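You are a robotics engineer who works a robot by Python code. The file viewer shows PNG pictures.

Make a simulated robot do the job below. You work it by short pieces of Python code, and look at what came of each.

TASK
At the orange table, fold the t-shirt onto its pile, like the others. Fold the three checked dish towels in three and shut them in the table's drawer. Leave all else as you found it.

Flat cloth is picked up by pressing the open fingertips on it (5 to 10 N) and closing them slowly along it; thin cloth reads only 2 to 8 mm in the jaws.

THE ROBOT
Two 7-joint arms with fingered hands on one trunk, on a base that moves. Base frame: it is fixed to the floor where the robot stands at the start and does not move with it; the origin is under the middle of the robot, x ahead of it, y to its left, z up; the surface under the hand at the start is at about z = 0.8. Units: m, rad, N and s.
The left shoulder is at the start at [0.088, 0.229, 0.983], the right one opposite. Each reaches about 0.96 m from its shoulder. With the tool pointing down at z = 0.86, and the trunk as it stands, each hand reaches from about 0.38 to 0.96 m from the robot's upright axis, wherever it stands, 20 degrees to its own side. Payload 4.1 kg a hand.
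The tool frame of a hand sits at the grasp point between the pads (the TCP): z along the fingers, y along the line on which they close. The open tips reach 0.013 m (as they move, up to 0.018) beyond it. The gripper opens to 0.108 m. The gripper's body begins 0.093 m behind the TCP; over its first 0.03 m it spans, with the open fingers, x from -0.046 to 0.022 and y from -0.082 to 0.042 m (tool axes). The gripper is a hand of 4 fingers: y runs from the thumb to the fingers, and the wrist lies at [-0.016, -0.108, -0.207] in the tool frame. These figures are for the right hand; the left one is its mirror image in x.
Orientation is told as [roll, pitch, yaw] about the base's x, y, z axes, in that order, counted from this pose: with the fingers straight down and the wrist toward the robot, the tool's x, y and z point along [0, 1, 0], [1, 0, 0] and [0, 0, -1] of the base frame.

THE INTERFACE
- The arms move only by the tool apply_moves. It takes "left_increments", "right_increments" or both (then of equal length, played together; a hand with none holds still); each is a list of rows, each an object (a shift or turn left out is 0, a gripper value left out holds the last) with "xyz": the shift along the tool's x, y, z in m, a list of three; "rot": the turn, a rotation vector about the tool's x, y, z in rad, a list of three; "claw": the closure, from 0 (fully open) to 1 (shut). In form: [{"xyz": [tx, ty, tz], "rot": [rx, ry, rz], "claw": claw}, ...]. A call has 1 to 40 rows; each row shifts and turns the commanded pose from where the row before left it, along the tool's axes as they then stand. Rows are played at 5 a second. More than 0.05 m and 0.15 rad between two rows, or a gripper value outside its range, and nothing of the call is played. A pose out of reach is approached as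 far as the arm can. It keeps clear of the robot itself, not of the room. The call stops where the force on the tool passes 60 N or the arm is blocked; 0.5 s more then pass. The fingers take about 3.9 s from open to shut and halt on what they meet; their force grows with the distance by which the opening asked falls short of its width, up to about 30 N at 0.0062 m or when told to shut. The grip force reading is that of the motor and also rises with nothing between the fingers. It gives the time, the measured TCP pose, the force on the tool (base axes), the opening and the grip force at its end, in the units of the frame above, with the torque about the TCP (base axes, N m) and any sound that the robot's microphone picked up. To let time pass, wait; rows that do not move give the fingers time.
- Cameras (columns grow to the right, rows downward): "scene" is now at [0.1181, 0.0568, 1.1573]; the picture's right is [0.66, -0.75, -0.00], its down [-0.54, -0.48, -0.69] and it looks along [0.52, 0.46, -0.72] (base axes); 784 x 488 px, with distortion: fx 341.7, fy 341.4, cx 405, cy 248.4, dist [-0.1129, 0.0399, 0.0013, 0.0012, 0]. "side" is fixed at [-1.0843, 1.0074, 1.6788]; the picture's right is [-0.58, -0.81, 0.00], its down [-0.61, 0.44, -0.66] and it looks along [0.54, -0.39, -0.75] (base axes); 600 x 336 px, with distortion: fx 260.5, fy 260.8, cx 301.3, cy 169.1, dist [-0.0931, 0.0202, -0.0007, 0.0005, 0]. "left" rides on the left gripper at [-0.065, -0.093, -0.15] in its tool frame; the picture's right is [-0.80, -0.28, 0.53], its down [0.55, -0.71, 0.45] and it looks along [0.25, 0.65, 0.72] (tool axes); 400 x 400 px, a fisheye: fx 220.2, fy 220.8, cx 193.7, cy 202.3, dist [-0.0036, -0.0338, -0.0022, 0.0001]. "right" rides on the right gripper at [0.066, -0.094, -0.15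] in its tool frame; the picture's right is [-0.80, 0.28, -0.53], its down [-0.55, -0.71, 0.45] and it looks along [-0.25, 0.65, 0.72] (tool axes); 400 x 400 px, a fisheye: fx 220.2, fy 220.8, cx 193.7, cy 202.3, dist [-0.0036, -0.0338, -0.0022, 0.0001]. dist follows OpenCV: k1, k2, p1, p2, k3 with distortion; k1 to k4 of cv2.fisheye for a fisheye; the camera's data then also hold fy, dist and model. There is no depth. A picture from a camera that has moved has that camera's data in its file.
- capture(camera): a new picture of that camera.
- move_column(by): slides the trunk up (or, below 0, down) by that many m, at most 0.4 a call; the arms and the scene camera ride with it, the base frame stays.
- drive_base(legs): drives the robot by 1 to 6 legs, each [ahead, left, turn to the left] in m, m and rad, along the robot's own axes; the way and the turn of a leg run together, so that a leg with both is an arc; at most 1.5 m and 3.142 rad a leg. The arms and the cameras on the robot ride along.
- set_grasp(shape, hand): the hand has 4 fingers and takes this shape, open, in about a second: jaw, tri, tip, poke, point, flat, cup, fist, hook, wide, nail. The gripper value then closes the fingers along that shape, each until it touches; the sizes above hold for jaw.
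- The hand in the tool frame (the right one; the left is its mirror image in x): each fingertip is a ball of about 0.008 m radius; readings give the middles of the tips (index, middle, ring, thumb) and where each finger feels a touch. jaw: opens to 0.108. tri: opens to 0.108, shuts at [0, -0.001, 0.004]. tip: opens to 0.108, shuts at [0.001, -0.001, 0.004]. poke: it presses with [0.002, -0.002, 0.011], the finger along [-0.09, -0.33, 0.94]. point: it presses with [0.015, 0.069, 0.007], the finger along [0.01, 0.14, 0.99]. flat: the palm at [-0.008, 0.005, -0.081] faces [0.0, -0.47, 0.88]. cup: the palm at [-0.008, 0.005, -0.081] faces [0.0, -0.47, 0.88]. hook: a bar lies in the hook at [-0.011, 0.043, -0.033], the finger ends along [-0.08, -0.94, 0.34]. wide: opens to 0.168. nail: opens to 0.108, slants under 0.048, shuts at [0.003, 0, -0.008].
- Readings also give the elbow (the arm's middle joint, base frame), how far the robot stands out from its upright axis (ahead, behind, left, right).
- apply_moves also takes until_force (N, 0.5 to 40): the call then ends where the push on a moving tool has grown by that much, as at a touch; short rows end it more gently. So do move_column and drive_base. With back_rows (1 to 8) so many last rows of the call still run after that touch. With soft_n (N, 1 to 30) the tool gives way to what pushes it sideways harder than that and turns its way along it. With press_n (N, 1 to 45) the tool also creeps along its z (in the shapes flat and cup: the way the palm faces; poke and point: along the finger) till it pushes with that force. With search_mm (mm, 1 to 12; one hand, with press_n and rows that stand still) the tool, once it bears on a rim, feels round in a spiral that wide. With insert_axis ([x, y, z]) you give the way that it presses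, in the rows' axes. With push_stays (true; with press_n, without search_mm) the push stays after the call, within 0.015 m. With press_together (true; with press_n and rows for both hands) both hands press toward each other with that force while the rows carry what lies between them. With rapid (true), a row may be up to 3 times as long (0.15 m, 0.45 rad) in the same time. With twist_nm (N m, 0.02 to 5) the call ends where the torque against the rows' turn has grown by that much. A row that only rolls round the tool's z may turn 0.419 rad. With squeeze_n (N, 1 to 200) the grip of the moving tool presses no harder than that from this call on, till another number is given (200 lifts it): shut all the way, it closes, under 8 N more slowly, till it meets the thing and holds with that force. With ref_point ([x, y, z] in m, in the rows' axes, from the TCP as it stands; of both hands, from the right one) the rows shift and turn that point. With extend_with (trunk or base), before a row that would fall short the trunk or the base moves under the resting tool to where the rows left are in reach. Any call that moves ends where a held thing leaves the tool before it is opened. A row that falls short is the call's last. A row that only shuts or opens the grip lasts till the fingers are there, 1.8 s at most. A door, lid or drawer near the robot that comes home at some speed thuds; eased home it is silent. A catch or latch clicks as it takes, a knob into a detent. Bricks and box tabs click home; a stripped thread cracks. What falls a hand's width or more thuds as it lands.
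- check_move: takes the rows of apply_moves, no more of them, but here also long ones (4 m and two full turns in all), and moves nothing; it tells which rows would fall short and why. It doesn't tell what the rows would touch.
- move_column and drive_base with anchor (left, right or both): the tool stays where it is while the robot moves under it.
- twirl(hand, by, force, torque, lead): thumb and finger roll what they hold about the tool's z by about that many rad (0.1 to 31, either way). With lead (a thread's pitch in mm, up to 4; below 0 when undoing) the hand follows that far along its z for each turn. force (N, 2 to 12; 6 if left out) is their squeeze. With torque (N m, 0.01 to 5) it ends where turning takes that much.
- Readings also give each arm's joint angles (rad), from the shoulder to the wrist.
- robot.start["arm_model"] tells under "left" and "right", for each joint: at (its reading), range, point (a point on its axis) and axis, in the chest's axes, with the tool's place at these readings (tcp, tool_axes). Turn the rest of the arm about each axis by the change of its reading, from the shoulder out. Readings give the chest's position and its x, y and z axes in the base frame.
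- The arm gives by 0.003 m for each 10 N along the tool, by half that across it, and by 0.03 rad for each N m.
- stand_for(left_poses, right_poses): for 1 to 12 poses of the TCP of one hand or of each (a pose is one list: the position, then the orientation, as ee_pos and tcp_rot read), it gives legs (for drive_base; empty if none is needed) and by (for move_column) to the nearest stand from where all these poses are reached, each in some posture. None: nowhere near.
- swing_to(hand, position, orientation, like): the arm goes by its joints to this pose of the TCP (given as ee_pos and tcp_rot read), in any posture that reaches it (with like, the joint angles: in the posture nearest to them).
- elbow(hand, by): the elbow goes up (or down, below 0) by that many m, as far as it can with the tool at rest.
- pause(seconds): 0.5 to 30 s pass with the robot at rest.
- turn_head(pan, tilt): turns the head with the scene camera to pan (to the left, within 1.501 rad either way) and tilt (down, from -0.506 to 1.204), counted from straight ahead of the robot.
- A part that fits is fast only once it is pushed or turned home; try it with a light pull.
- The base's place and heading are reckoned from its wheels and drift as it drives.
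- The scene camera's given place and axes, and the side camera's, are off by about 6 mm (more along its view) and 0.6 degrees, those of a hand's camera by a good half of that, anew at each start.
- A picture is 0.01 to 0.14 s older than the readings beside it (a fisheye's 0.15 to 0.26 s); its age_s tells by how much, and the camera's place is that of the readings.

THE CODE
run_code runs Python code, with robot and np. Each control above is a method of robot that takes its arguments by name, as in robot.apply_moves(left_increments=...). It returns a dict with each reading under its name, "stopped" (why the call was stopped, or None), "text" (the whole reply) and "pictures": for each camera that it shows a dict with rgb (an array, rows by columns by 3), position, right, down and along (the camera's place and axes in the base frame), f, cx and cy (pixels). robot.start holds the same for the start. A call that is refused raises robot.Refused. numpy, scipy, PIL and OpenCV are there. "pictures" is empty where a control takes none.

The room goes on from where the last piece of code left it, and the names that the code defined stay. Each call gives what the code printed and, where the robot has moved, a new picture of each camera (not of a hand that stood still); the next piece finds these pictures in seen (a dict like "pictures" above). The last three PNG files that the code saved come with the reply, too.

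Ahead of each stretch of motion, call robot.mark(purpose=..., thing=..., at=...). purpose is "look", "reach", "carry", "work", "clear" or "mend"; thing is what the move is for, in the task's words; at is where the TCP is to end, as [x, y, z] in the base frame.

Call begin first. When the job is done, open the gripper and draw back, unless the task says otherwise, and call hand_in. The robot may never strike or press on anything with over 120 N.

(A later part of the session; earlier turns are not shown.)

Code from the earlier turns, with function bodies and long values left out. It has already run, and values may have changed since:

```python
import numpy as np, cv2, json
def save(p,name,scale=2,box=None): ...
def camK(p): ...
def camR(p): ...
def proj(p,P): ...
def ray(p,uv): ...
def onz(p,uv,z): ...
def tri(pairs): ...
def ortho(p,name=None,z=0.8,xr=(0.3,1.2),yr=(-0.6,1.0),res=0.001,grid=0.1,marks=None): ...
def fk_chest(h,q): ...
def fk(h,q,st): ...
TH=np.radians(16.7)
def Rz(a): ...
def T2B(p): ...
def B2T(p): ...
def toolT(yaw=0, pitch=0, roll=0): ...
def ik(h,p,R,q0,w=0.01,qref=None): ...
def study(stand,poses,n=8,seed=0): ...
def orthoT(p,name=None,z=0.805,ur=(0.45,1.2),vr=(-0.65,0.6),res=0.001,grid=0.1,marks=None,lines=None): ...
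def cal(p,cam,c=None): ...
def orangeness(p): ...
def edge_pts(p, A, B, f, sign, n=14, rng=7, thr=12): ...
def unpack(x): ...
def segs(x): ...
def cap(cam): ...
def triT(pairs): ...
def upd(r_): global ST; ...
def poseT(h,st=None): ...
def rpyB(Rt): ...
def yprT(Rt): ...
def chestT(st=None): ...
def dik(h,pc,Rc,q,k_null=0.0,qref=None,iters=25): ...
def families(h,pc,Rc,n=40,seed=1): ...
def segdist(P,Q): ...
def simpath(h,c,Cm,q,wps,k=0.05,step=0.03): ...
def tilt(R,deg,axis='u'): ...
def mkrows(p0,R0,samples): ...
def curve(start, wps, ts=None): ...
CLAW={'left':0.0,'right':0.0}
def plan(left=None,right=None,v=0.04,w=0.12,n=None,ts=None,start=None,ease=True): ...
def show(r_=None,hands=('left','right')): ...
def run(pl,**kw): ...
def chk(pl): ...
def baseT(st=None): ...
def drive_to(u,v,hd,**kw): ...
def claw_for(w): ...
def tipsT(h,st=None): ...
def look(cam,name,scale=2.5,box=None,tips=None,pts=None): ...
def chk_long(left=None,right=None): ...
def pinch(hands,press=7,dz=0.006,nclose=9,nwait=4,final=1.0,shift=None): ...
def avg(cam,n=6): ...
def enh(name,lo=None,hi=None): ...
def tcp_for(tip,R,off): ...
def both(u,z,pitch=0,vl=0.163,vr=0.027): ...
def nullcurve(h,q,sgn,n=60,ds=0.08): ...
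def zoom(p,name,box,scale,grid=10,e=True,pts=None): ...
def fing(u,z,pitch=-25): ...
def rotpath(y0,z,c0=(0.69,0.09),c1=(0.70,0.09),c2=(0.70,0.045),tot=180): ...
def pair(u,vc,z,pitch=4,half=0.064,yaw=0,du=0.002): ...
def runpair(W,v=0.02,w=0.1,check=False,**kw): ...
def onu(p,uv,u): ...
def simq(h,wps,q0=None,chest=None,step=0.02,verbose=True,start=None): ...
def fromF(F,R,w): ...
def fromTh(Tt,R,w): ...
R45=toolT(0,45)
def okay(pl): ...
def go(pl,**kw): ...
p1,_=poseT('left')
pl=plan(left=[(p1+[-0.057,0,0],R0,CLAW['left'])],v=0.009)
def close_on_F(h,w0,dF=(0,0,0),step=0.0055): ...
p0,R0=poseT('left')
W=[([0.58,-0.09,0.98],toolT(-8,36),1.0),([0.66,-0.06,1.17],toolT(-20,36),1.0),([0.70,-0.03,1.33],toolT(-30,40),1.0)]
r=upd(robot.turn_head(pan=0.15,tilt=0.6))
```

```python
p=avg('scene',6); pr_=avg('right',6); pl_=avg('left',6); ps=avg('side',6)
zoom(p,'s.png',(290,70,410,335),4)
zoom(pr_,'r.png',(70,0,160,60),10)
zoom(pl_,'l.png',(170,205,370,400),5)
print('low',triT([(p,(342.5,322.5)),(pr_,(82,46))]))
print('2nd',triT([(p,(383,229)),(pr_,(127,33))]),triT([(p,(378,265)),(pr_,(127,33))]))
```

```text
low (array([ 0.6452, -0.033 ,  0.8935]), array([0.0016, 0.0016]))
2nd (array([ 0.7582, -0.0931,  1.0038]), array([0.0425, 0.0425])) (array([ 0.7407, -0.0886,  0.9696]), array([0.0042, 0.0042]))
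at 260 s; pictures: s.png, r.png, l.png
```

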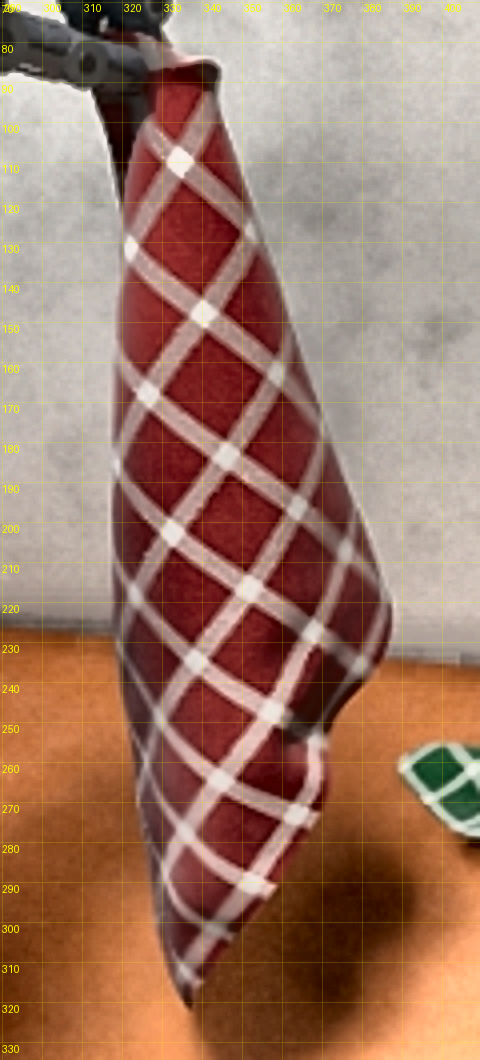

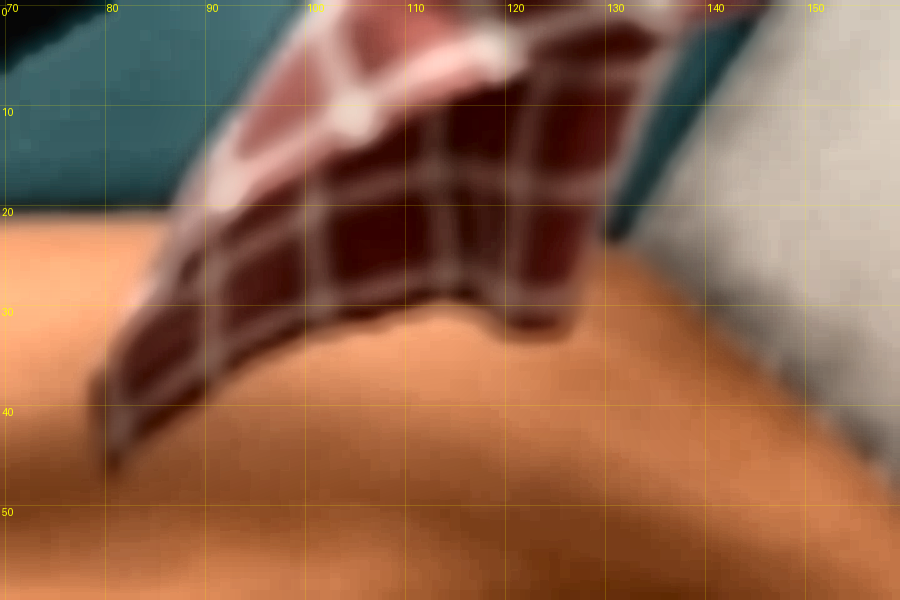

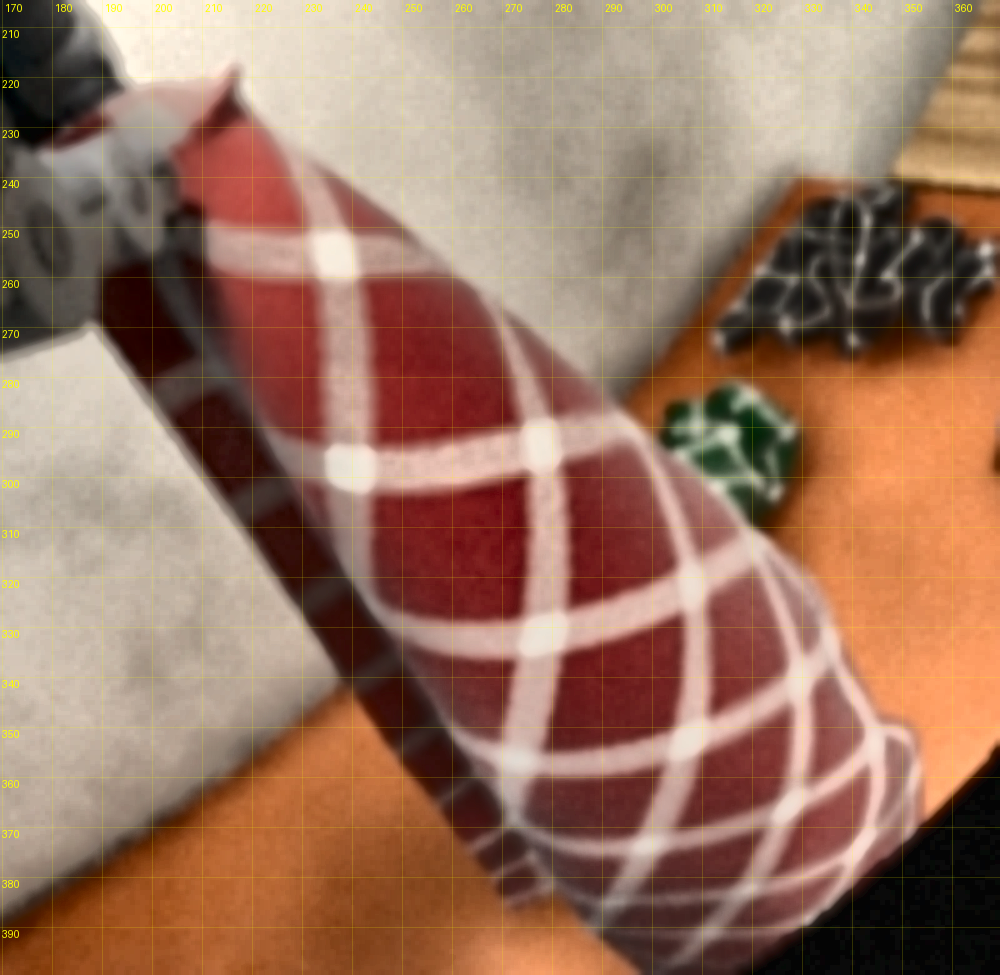

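```python
WL=[([0.60,-0.08,1.31],toolT(-90,30),1.0)]
RR=toolT(70,35)
WR=[([0.58,-0.48,1.05],toolT(50,18),claw_for(0.06)),([0.62,-0.32,1.07],RR,claw_for(0.06))]
simq('left',WL); simq('right',WR)
robot.mark(purpose='reach',thing='red checked dish towel',at=list(T2B([0.62,-0.32,1.07])))
r=go(plan(left=WL,right=WR,v=0.035,w=0.1)); show(r)
import time; time.sleep(1.5)
p=avg('scene',4); pr_=avg('right',4); pl_=avg('left',4)
save(p,'s.png',2); save(pr_,'r.png',2.5); save(pl_,'l.png',2.5)
```

```text
left [ 0.6  -0.08  1.31] err 0.000 q [ 1.13  0.78  0.08  1.74  2.04 -1.66 -0.25] elb [0.44 0.19 1.15] max elb v(u>.25) 0.22
right [ 0.58 -0.48  1.05] err 0.000 q [ 1.74  1.66 -2.    2.39  0.98 -0.18  0.65] elb [ 0.24 -0.83  1.33] max elb v(u>.25) -9.00
right [ 0.62 -0.32  1.07] err 0.000 q [ 1.4   1.29 -1.61  2.18  0.79  0.07  0.7 ] elb [ 0.36 -0.79  1.26] max elb v(u>.25) -0.79
t 264.0 stopped: None
  left [ 0.5995 -0.0794  1.3102] [-90.2  30.    0.1] w 0.0086 gf 30.1 F [0.6, 1.1, 0.3] elb [0.45 0.18 1.14] q [ 1.13  0.74  0.12  1.75  2.01 -1.7  -0.23]
  right [ 0.6204 -0.32    1.0704] [69.9 34.8 -0.2] w 0.0596 gf 0.1 F [-0.1, -0.4, -2.7] elb [ 0.36 -0.79  1.26] q [ 1.4   1.3  -1.59  2.18  0.8   0.06  0.69]
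    left joints allow a turn about the tool's z of : [1.222, -4.014]
    right joints allow a turn about the tool's z of : [2.618, -6.283]
at 265 s; pictures: scene, right, left, side, s.png, r.png, l.png
```

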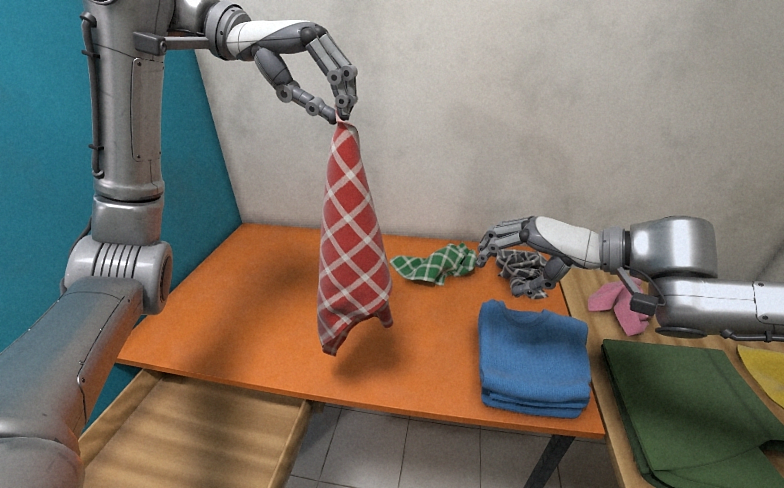

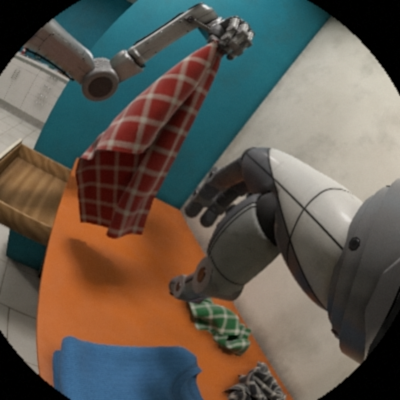

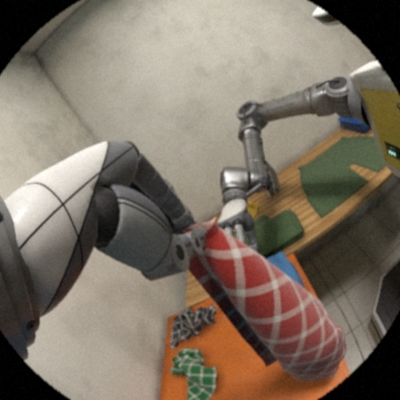

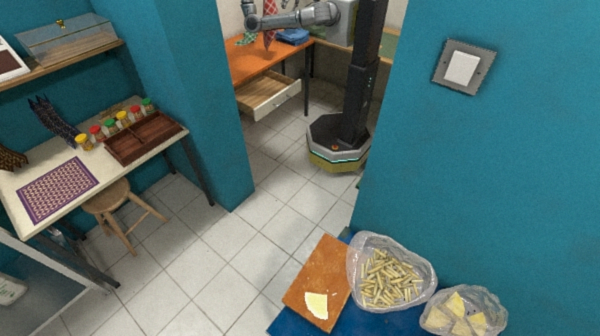

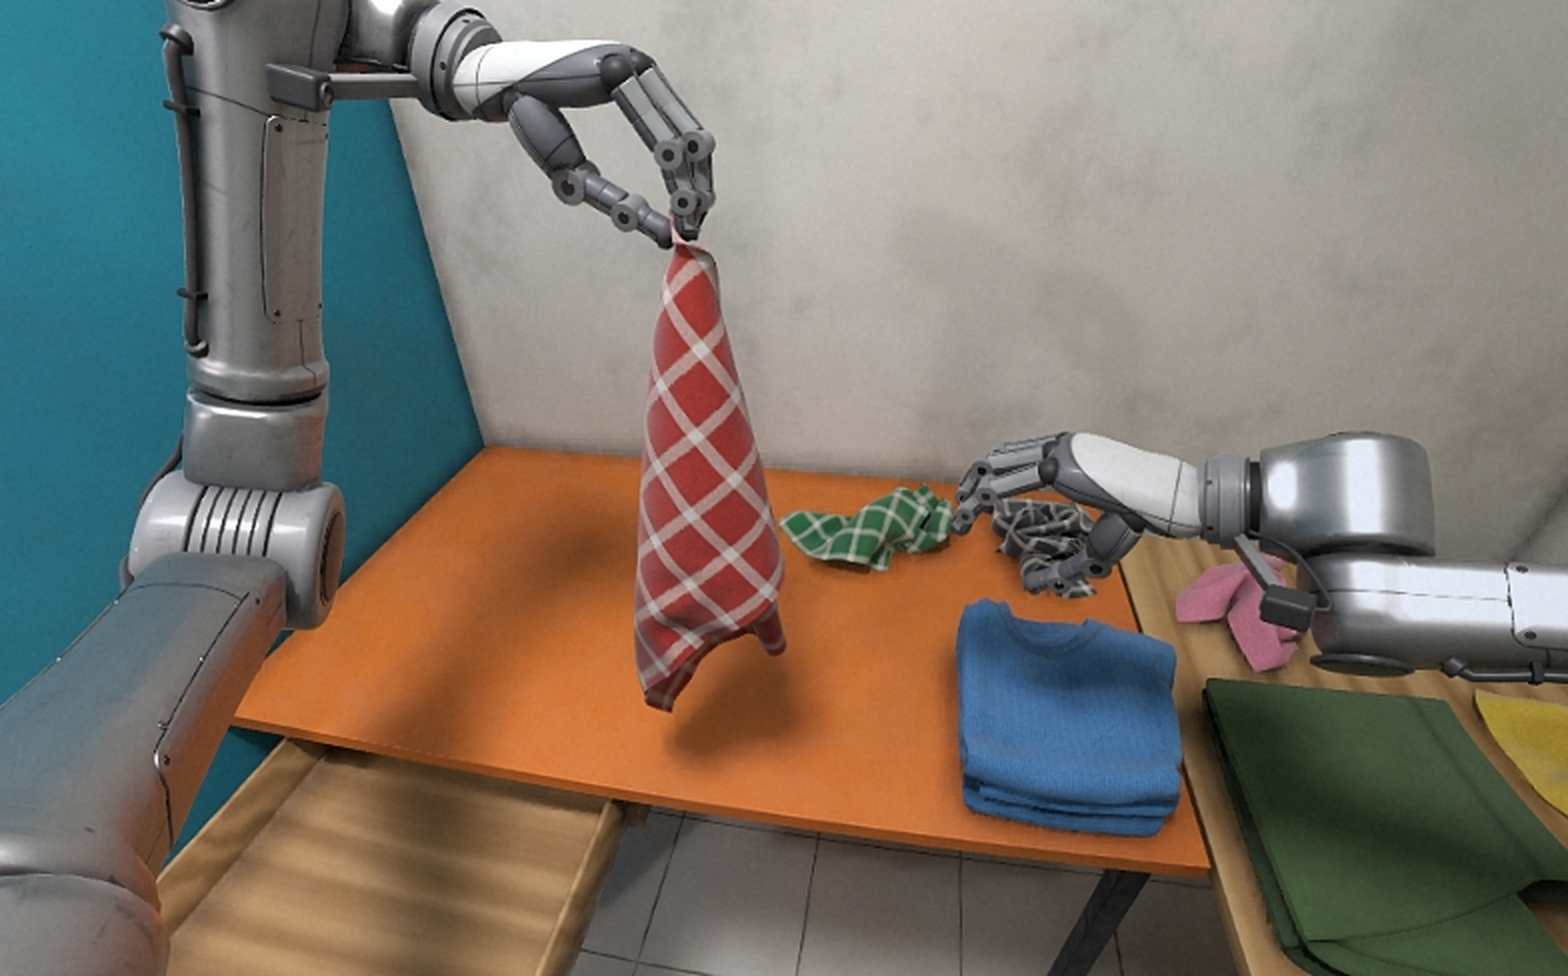

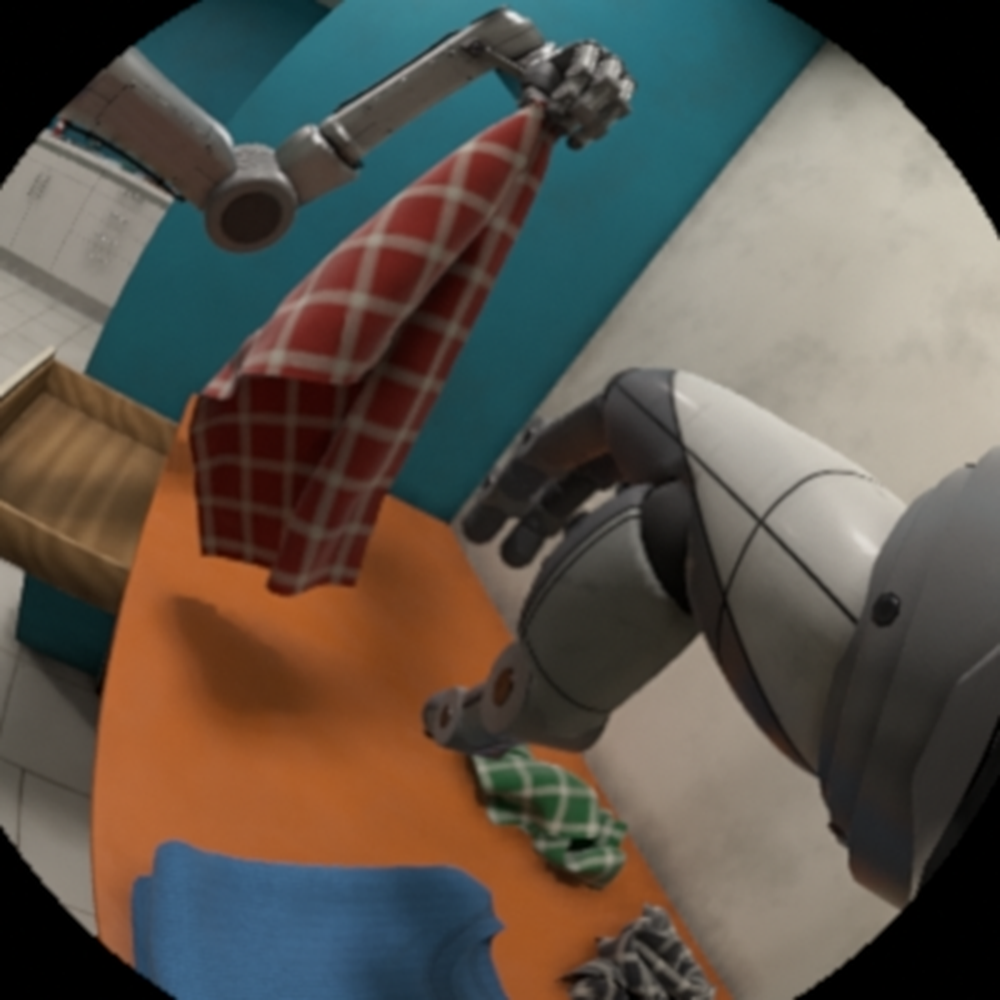

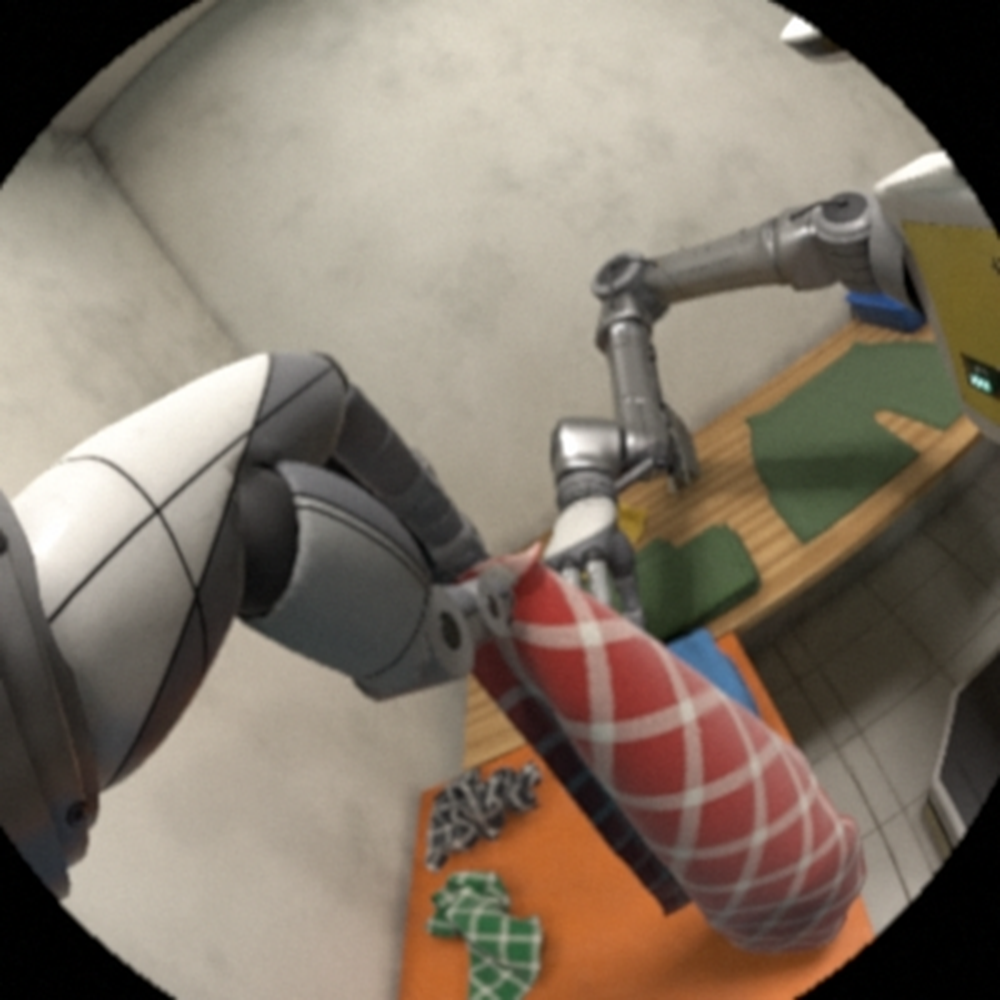

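```python
p=avg('scene',8); pr_=avg('right',8)
zoom(pr_,'r.png',(65,30,235,250),5)
zoom(p,'s.png',(300,110,410,370),4)
print(B2T(pr_['position']),B2T(p['position']))
import inspect
```

```text
[ 0.4987 -0.4558  1.1438] [ 0.1856 -0.2339  1.411 ]
at 265 s; pictures: r.png, s.png
```

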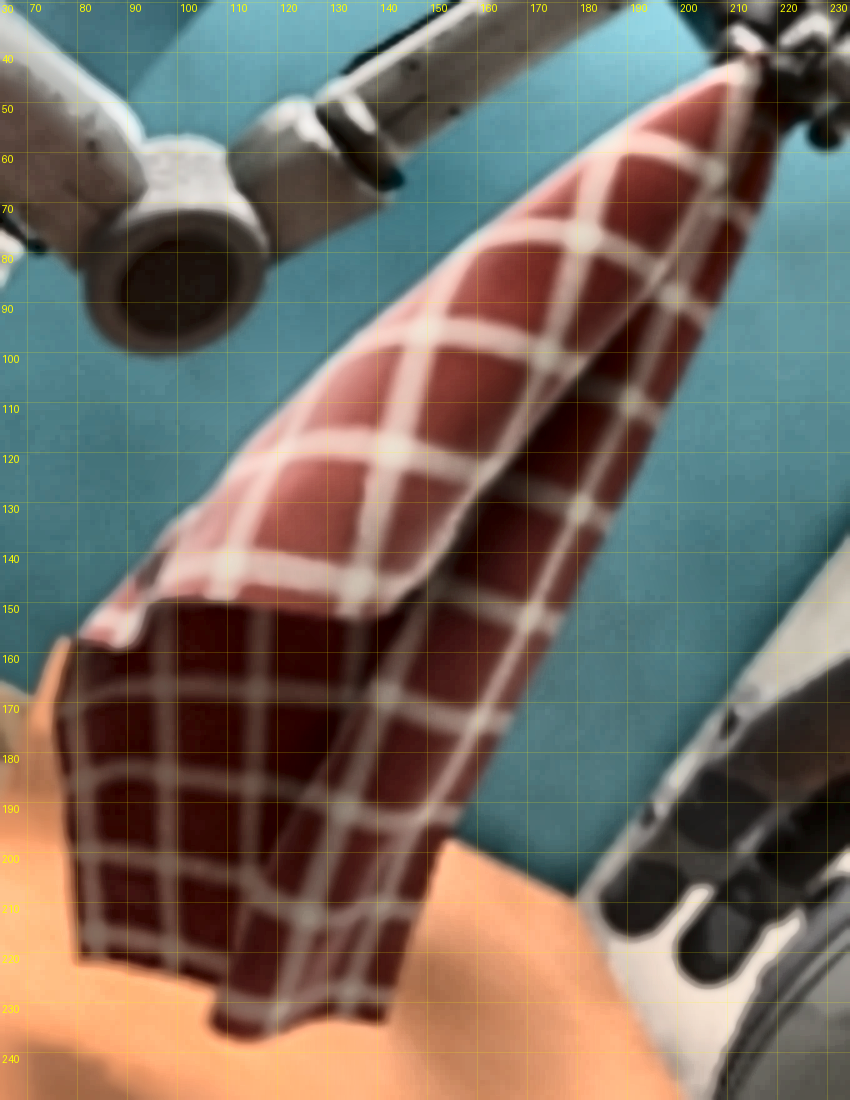

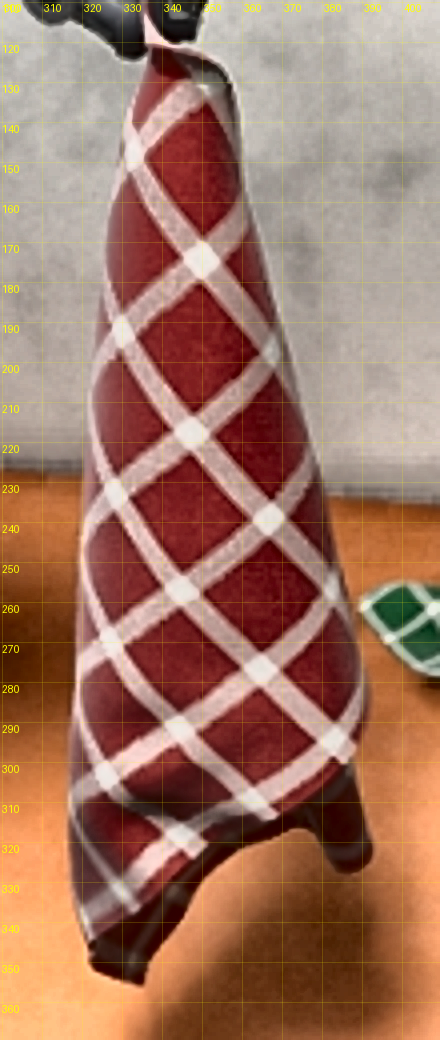

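```python
def rayT(p,uv):
    return B2T(p['position']), Rz(-TH)@ray(p,uv)[0]
def on_sphere(p,uv,c,rad):
    o,d=rayT(p,uv); b=(o-c)@d; disc=b*b-((o-c)@(o-c)-rad*rad)
    if disc<0: return [o-b*d]
    return [np.round(o+(-b-s_*np.sqrt(disc))*d,4) for s_ in (1,-1)]
for a,b in [((384,295),(110,142)),((382,256),(143,119)),((366,239),(124,117)),((367,197),(149,96)),((349,131),(212,44)),((335,355),(80,221)),((388,326),(113,236)),((345,318),(89,155)),((363,309),(99,137))]:
    print(a,b,triT([(p,a),(pr_,b)]))
X3,_=triT([(p,(384,295)),(pr_,(110,142))])
print(on_sphere(pr_,(136,146),X3,0.039))
pl_=avg('left',6)
print('D',triT([(pl_,(268,365)),(pr_,(142,233))]))
```

```text
(384, 295) (110, 142) (array([ 0.5394, -0.1482,  1.0786]), array([0.0009, 0.0009]))
(382, 256) (143, 119) (array([ 0.5623, -0.1422,  1.1302]), array([0.0011, 0.0011]))
(366, 239) (124, 117) (array([ 0.5529, -0.12  ,  1.1352]), array([0.0239, 0.0239]))
(367, 197) (149, 96) (array([ 0.5668, -0.1177,  1.1873]), array([0.0286, 0.0286]))
(349, 131) (212, 44) (array([ 0.5792, -0.1046,  1.2994]), array([0.0004, 0.0004]))
(335, 355) (80, 221) (array([ 0.5804, -0.0344,  0.8663]), array([0.0013, 0.0013]))
(388, 326) (113, 236) (array([ 0.6263, -0.1322,  0.9245]), array([0.0037, 0.0037]))
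(345, 318) (89, 155) (array([ 0.5283, -0.0885,  1.0301]), array([0.0028, 0.0028]))
(363, 309) (99, 137) (array([ 0.5215, -0.1212,  1.0686]), array([0.0025, 0.0025]))
[array([ 0.57  , -0.166 ,  1.0949]), array([ 0.5759, -0.1421,  1.0909])]
D (array([ 0.6862, -0.1085,  0.943 ]), array([0.0012, 0.0012]))
at 265 s; pictures: none, as the robot has not moved
```

```python
RL=toolT(-85,30)
WL=[([0.65,0.10,1.28],RL,1.0),([0.655,0.10,1.21],RL,1.0),([0.655,0.03,1.15],RL,1.0),([0.655,-0.08,1.125],RL,1.0)]
simq('left',WL)
robot.mark(purpose='work',thing='red checked dish towel',at=list(T2B(WL[-1][0])))
r=go(plan(left=WL,v=0.028,w=0.1)); show(r,('left',))
time.sleep(1.0)
p=avg('scene',4); pr_=avg('right',4); pl_=avg('left',4)
save(p,'s.png',2); save(pr_,'r.png',2.5); save(pl_,'l.png',2.5)
```

```text
left [0.65 0.1  1.28] err 0.000 q [ 1.1   1.    0.11  1.32  2.12 -1.85 -0.61] elb [0.4  0.26 1.18] max elb v(u>.25) 0.26
left [0.655 0.1   1.21 ] err 0.000 q [ 0.94  0.97  0.12  1.39  2.1  -1.81 -0.69] elb [0.38 0.26 1.13] max elb v(u>.25) 0.26
left [0.655 0.03  1.15 ] err 0.000 q [ 0.82  0.85  0.1   1.61  2.01 -1.67 -0.65] elb [0.38 0.24 1.07] max elb v(u>.25) 0.26
left [ 0.655 -0.08   1.125] err 0.000 q [ 0.82  0.73 -0.03  1.79  1.86 -1.5  -0.53] elb [0.4  0.2  1.04] max elb v(u>.25) 0.23
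t 270.9 stopped: None
  left [ 0.6542 -0.0808  1.1244] [-84.8  29.9  -0.4] w 0.0084 gf 29.4 F [-0.7, -1.0, -1.1] elb [0.38 0.23 1.07] q [ 0.83  0.84 -0.14  1.79  1.96 -1.38 -0.56]
    left joints allow a turn about the tool's z of : [2.443, -3.316]
at 272 s; pictures: scene, left, side, s.png, r.png, l.png
```

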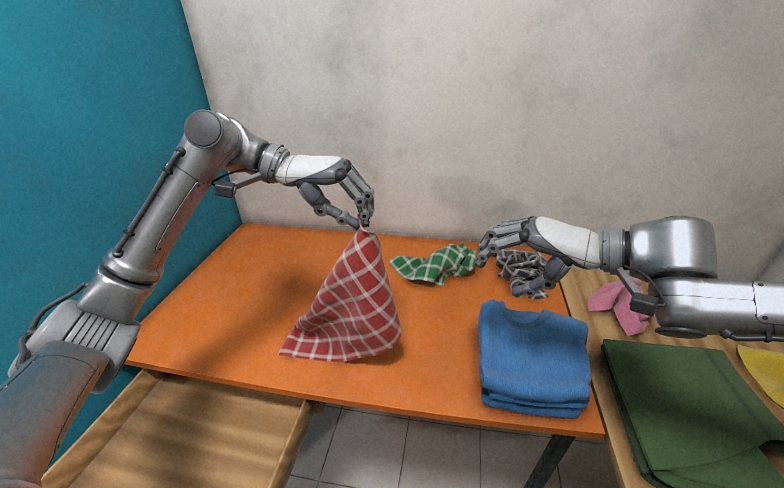

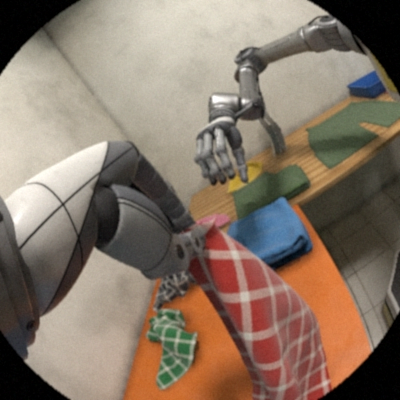

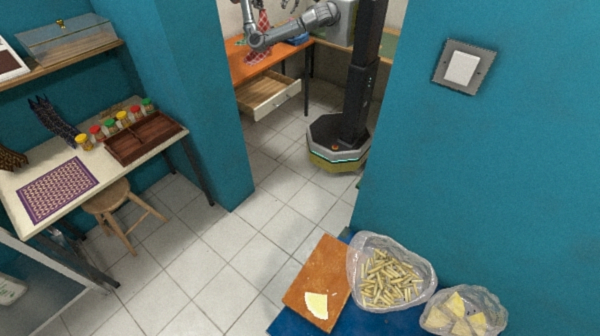

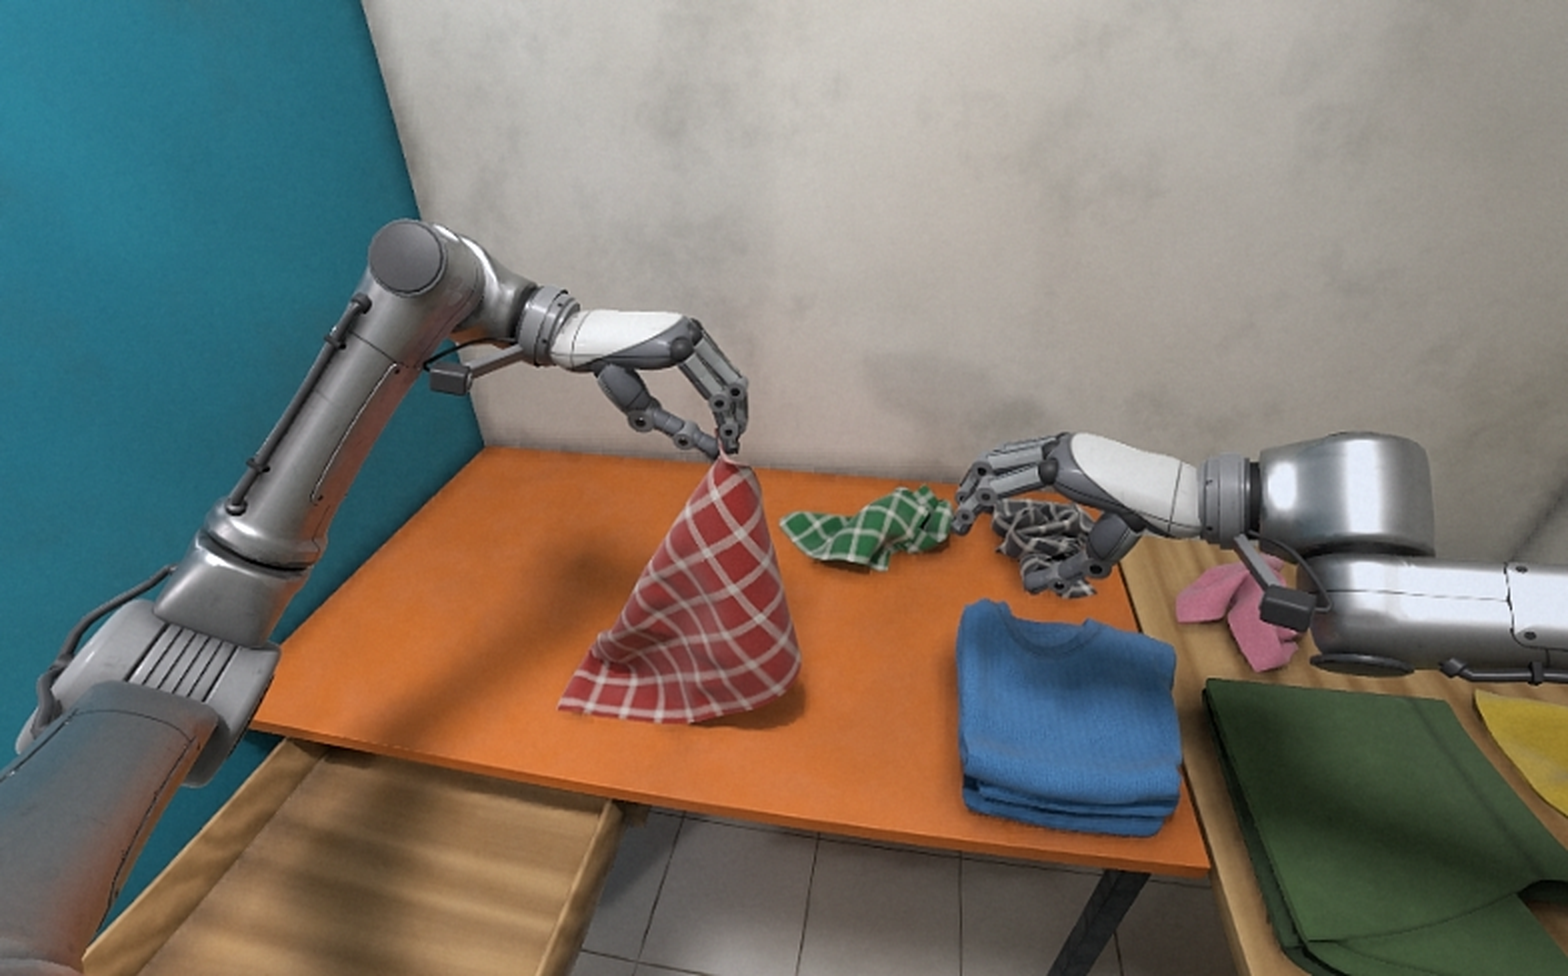

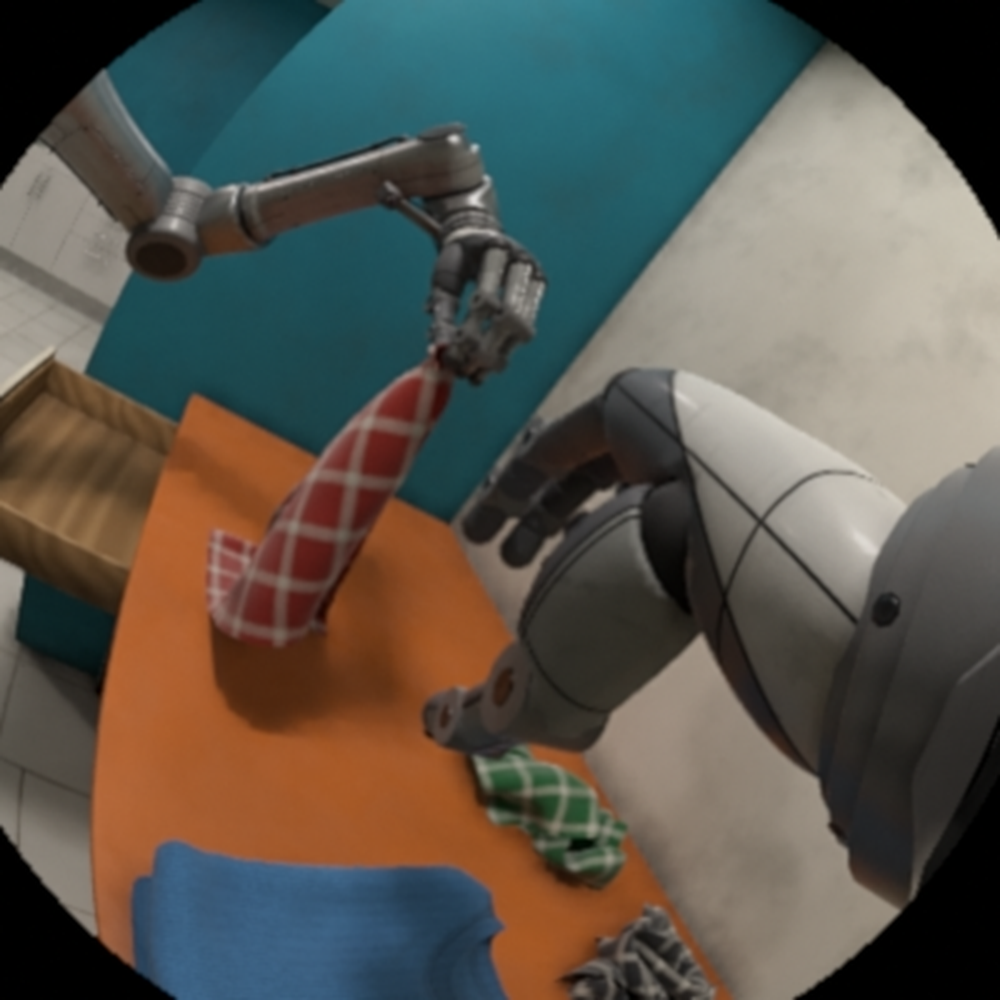

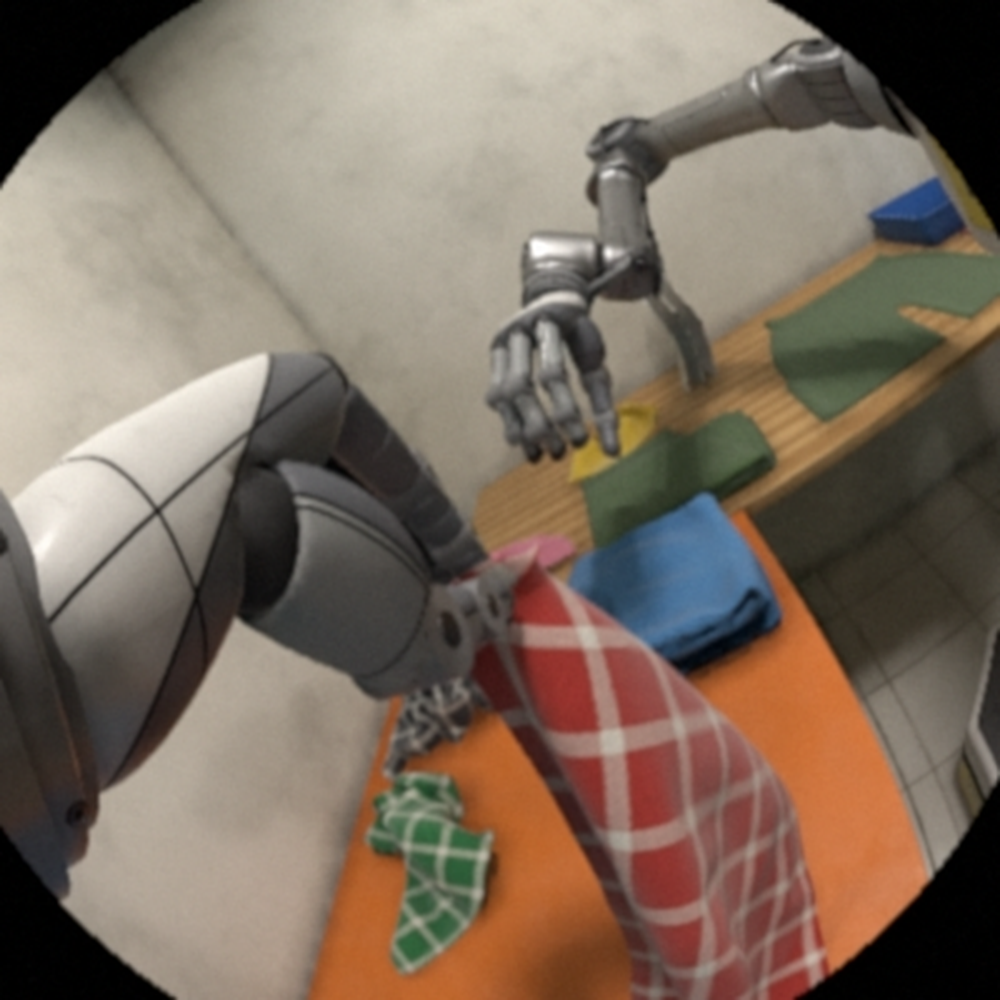

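```python
p=avg('scene',8); pr_=avg('right',8); ps=avg('side',8)
zoom(pr_,'r.png',(75,135,195,270),7)
zoom(p,'s.png',(270,215,415,370),6)
zoom(ps,'sd.png',(235,0,295,70),12)
```

```text
at 276 s; pictures: r.png, s.png, sd.png
```

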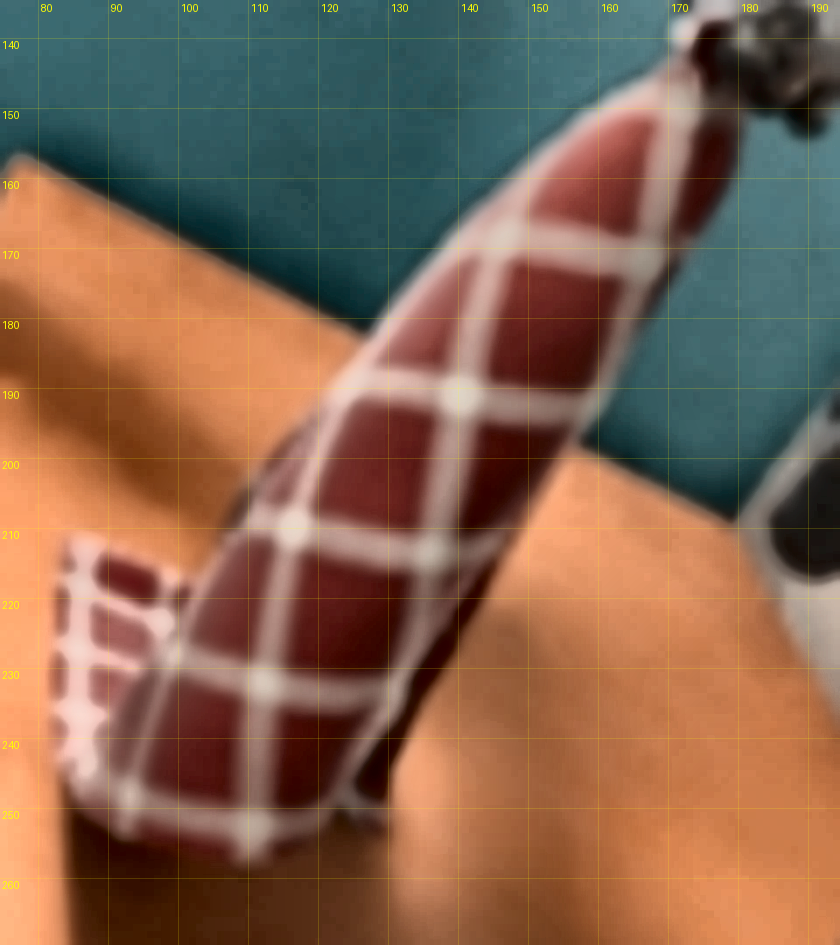

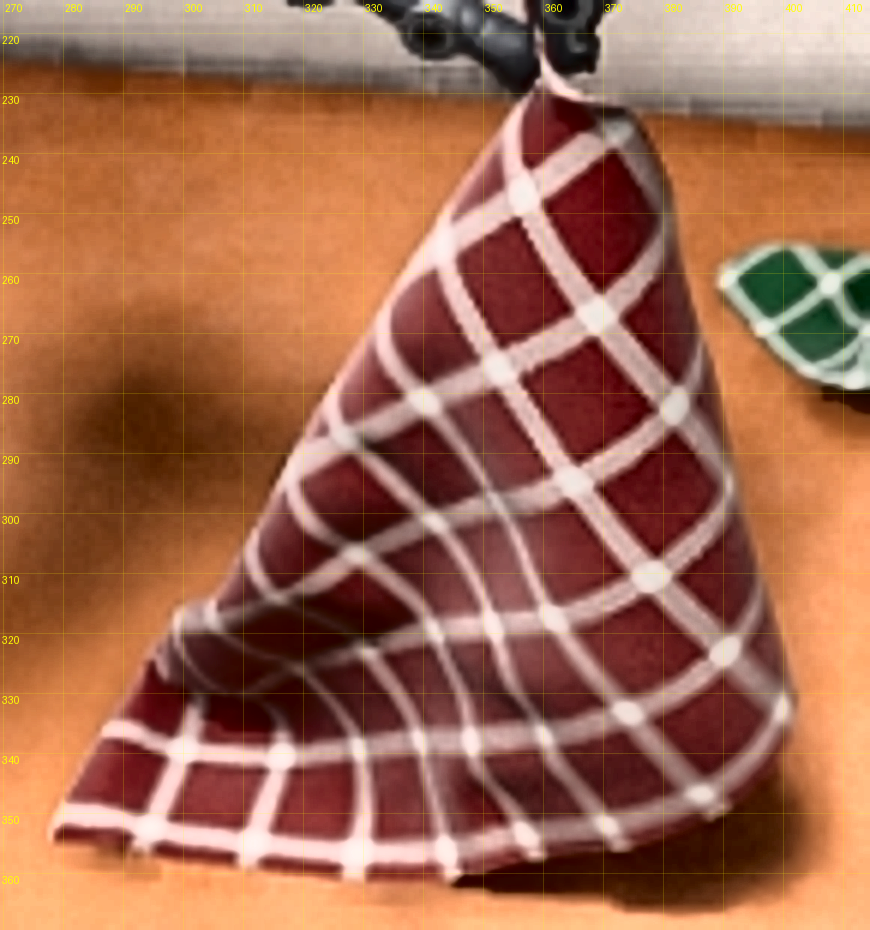

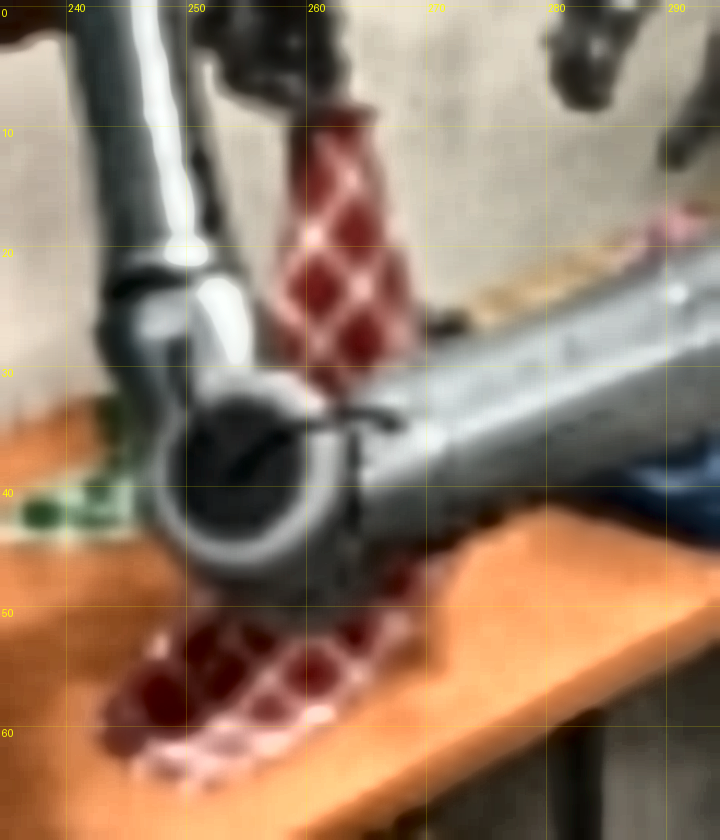

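```python
for nm,a,b in [('i2j6',(400,333),(110,253)),('i3j6',(387,347),(93,249)),('i2j5',(390,323),(112,232)),('i2j4',(378,310),(116,209)),('i1j3',(382,282),(140,191)),('i1j4',(391,295),(136,213)),('i1j2',(369,267),(146,169)),('i0j1',(372,236),(171,149)),('i3j5',(374,333),(99,228)),('i9j6',(294,353),(86,219)),('i8j6',(311,356),(85,227)),('i7j6',(329,358),(85,237))]:
    print(nm,triT([(p,a),(pr_,b)]))
print('C',B2T(onz(p,(278,354),0.803)[0]), 'D?',B2T(onz(pr_,(130,252),0.803)[0]))
X26,_=triT([(p,(400,333)),(pr_,(110,253))]); X14,_=triT([(p,(391,295)),(pr_,(136,213))]); X13,_=triT([(p,(382,282)),(pr_,(140,191))])
print('i1j5',on_sphere(pr_,(130,233),X14,0.039)); print('i1j6',on_sphere(pr_,(123,249),X26,0.039))
print('i0j3',on_sphere(pr_,(159,193),X13,0.039)); print('i0j4',on_sphere(pr_,(147,211),X14,0.039))
pl_=avg('left',6); zoom(pl_,'l.png',(170,210,345,400),5)
```

```text
i2j6 (array([ 0.6302, -0.1543,  0.9029]), array([0.0026, 0.0026]))
i3j6 (array([ 0.6066, -0.1327,  0.8822]), array([0.0007, 0.0007]))
i2j5 (array([ 0.6199, -0.1375,  0.9372]), array([0.0013, 0.0013]))
i2j4 (array([ 0.6116, -0.1182,  0.9738]), array([0.0004, 0.0004]))
i1j3 (array([ 0.6288, -0.1239,  1.026 ]), array([0.0002, 0.0002]))
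i1j4 (array([ 0.6387, -0.1372,  0.9908]), array([0.0014, 0.0014]))
i1j2 (array([ 0.6233, -0.104 ,  1.06  ]), array([0.0008, 0.0008]))
i0j1 (array([ 0.6381, -0.1084,  1.1127]), array([0.0009, 0.0009]))
i3j5 (array([ 0.605 , -0.1094,  0.9178]), array([0.0008, 0.0008]))
i9j6 (array([0.6151, 0.0799, 0.8047]), array([0.0006, 0.0006]))
i8j6 (array([0.614 , 0.0395, 0.8054]), array([0.0004, 0.0004]))
i7j6 (array([ 0.6168, -0.0006,  0.8041]), array([0.0005, 0.0005]))
C [0.6079 0.1152 0.803 ] D? [0.7543 0.0088 0.803 ]
i1j5 [array([ 0.6356, -0.1704,  0.9705]), array([ 0.649 , -0.1424,  0.9536])]
i1j6 [array([ 0.6406, -0.1715,  0.9363]), array([ 0.661 , -0.1307,  0.9065])]
i0j3 [array([ 0.647 , -0.1511,  1.0472]), array([ 0.6653, -0.1136,  1.0353])]
i0j4 [array([ 0.6405, -0.1663,  1.0168]), array([ 0.6676, -0.1111,  0.9925])]
at 279 s; pictures: l.png
```

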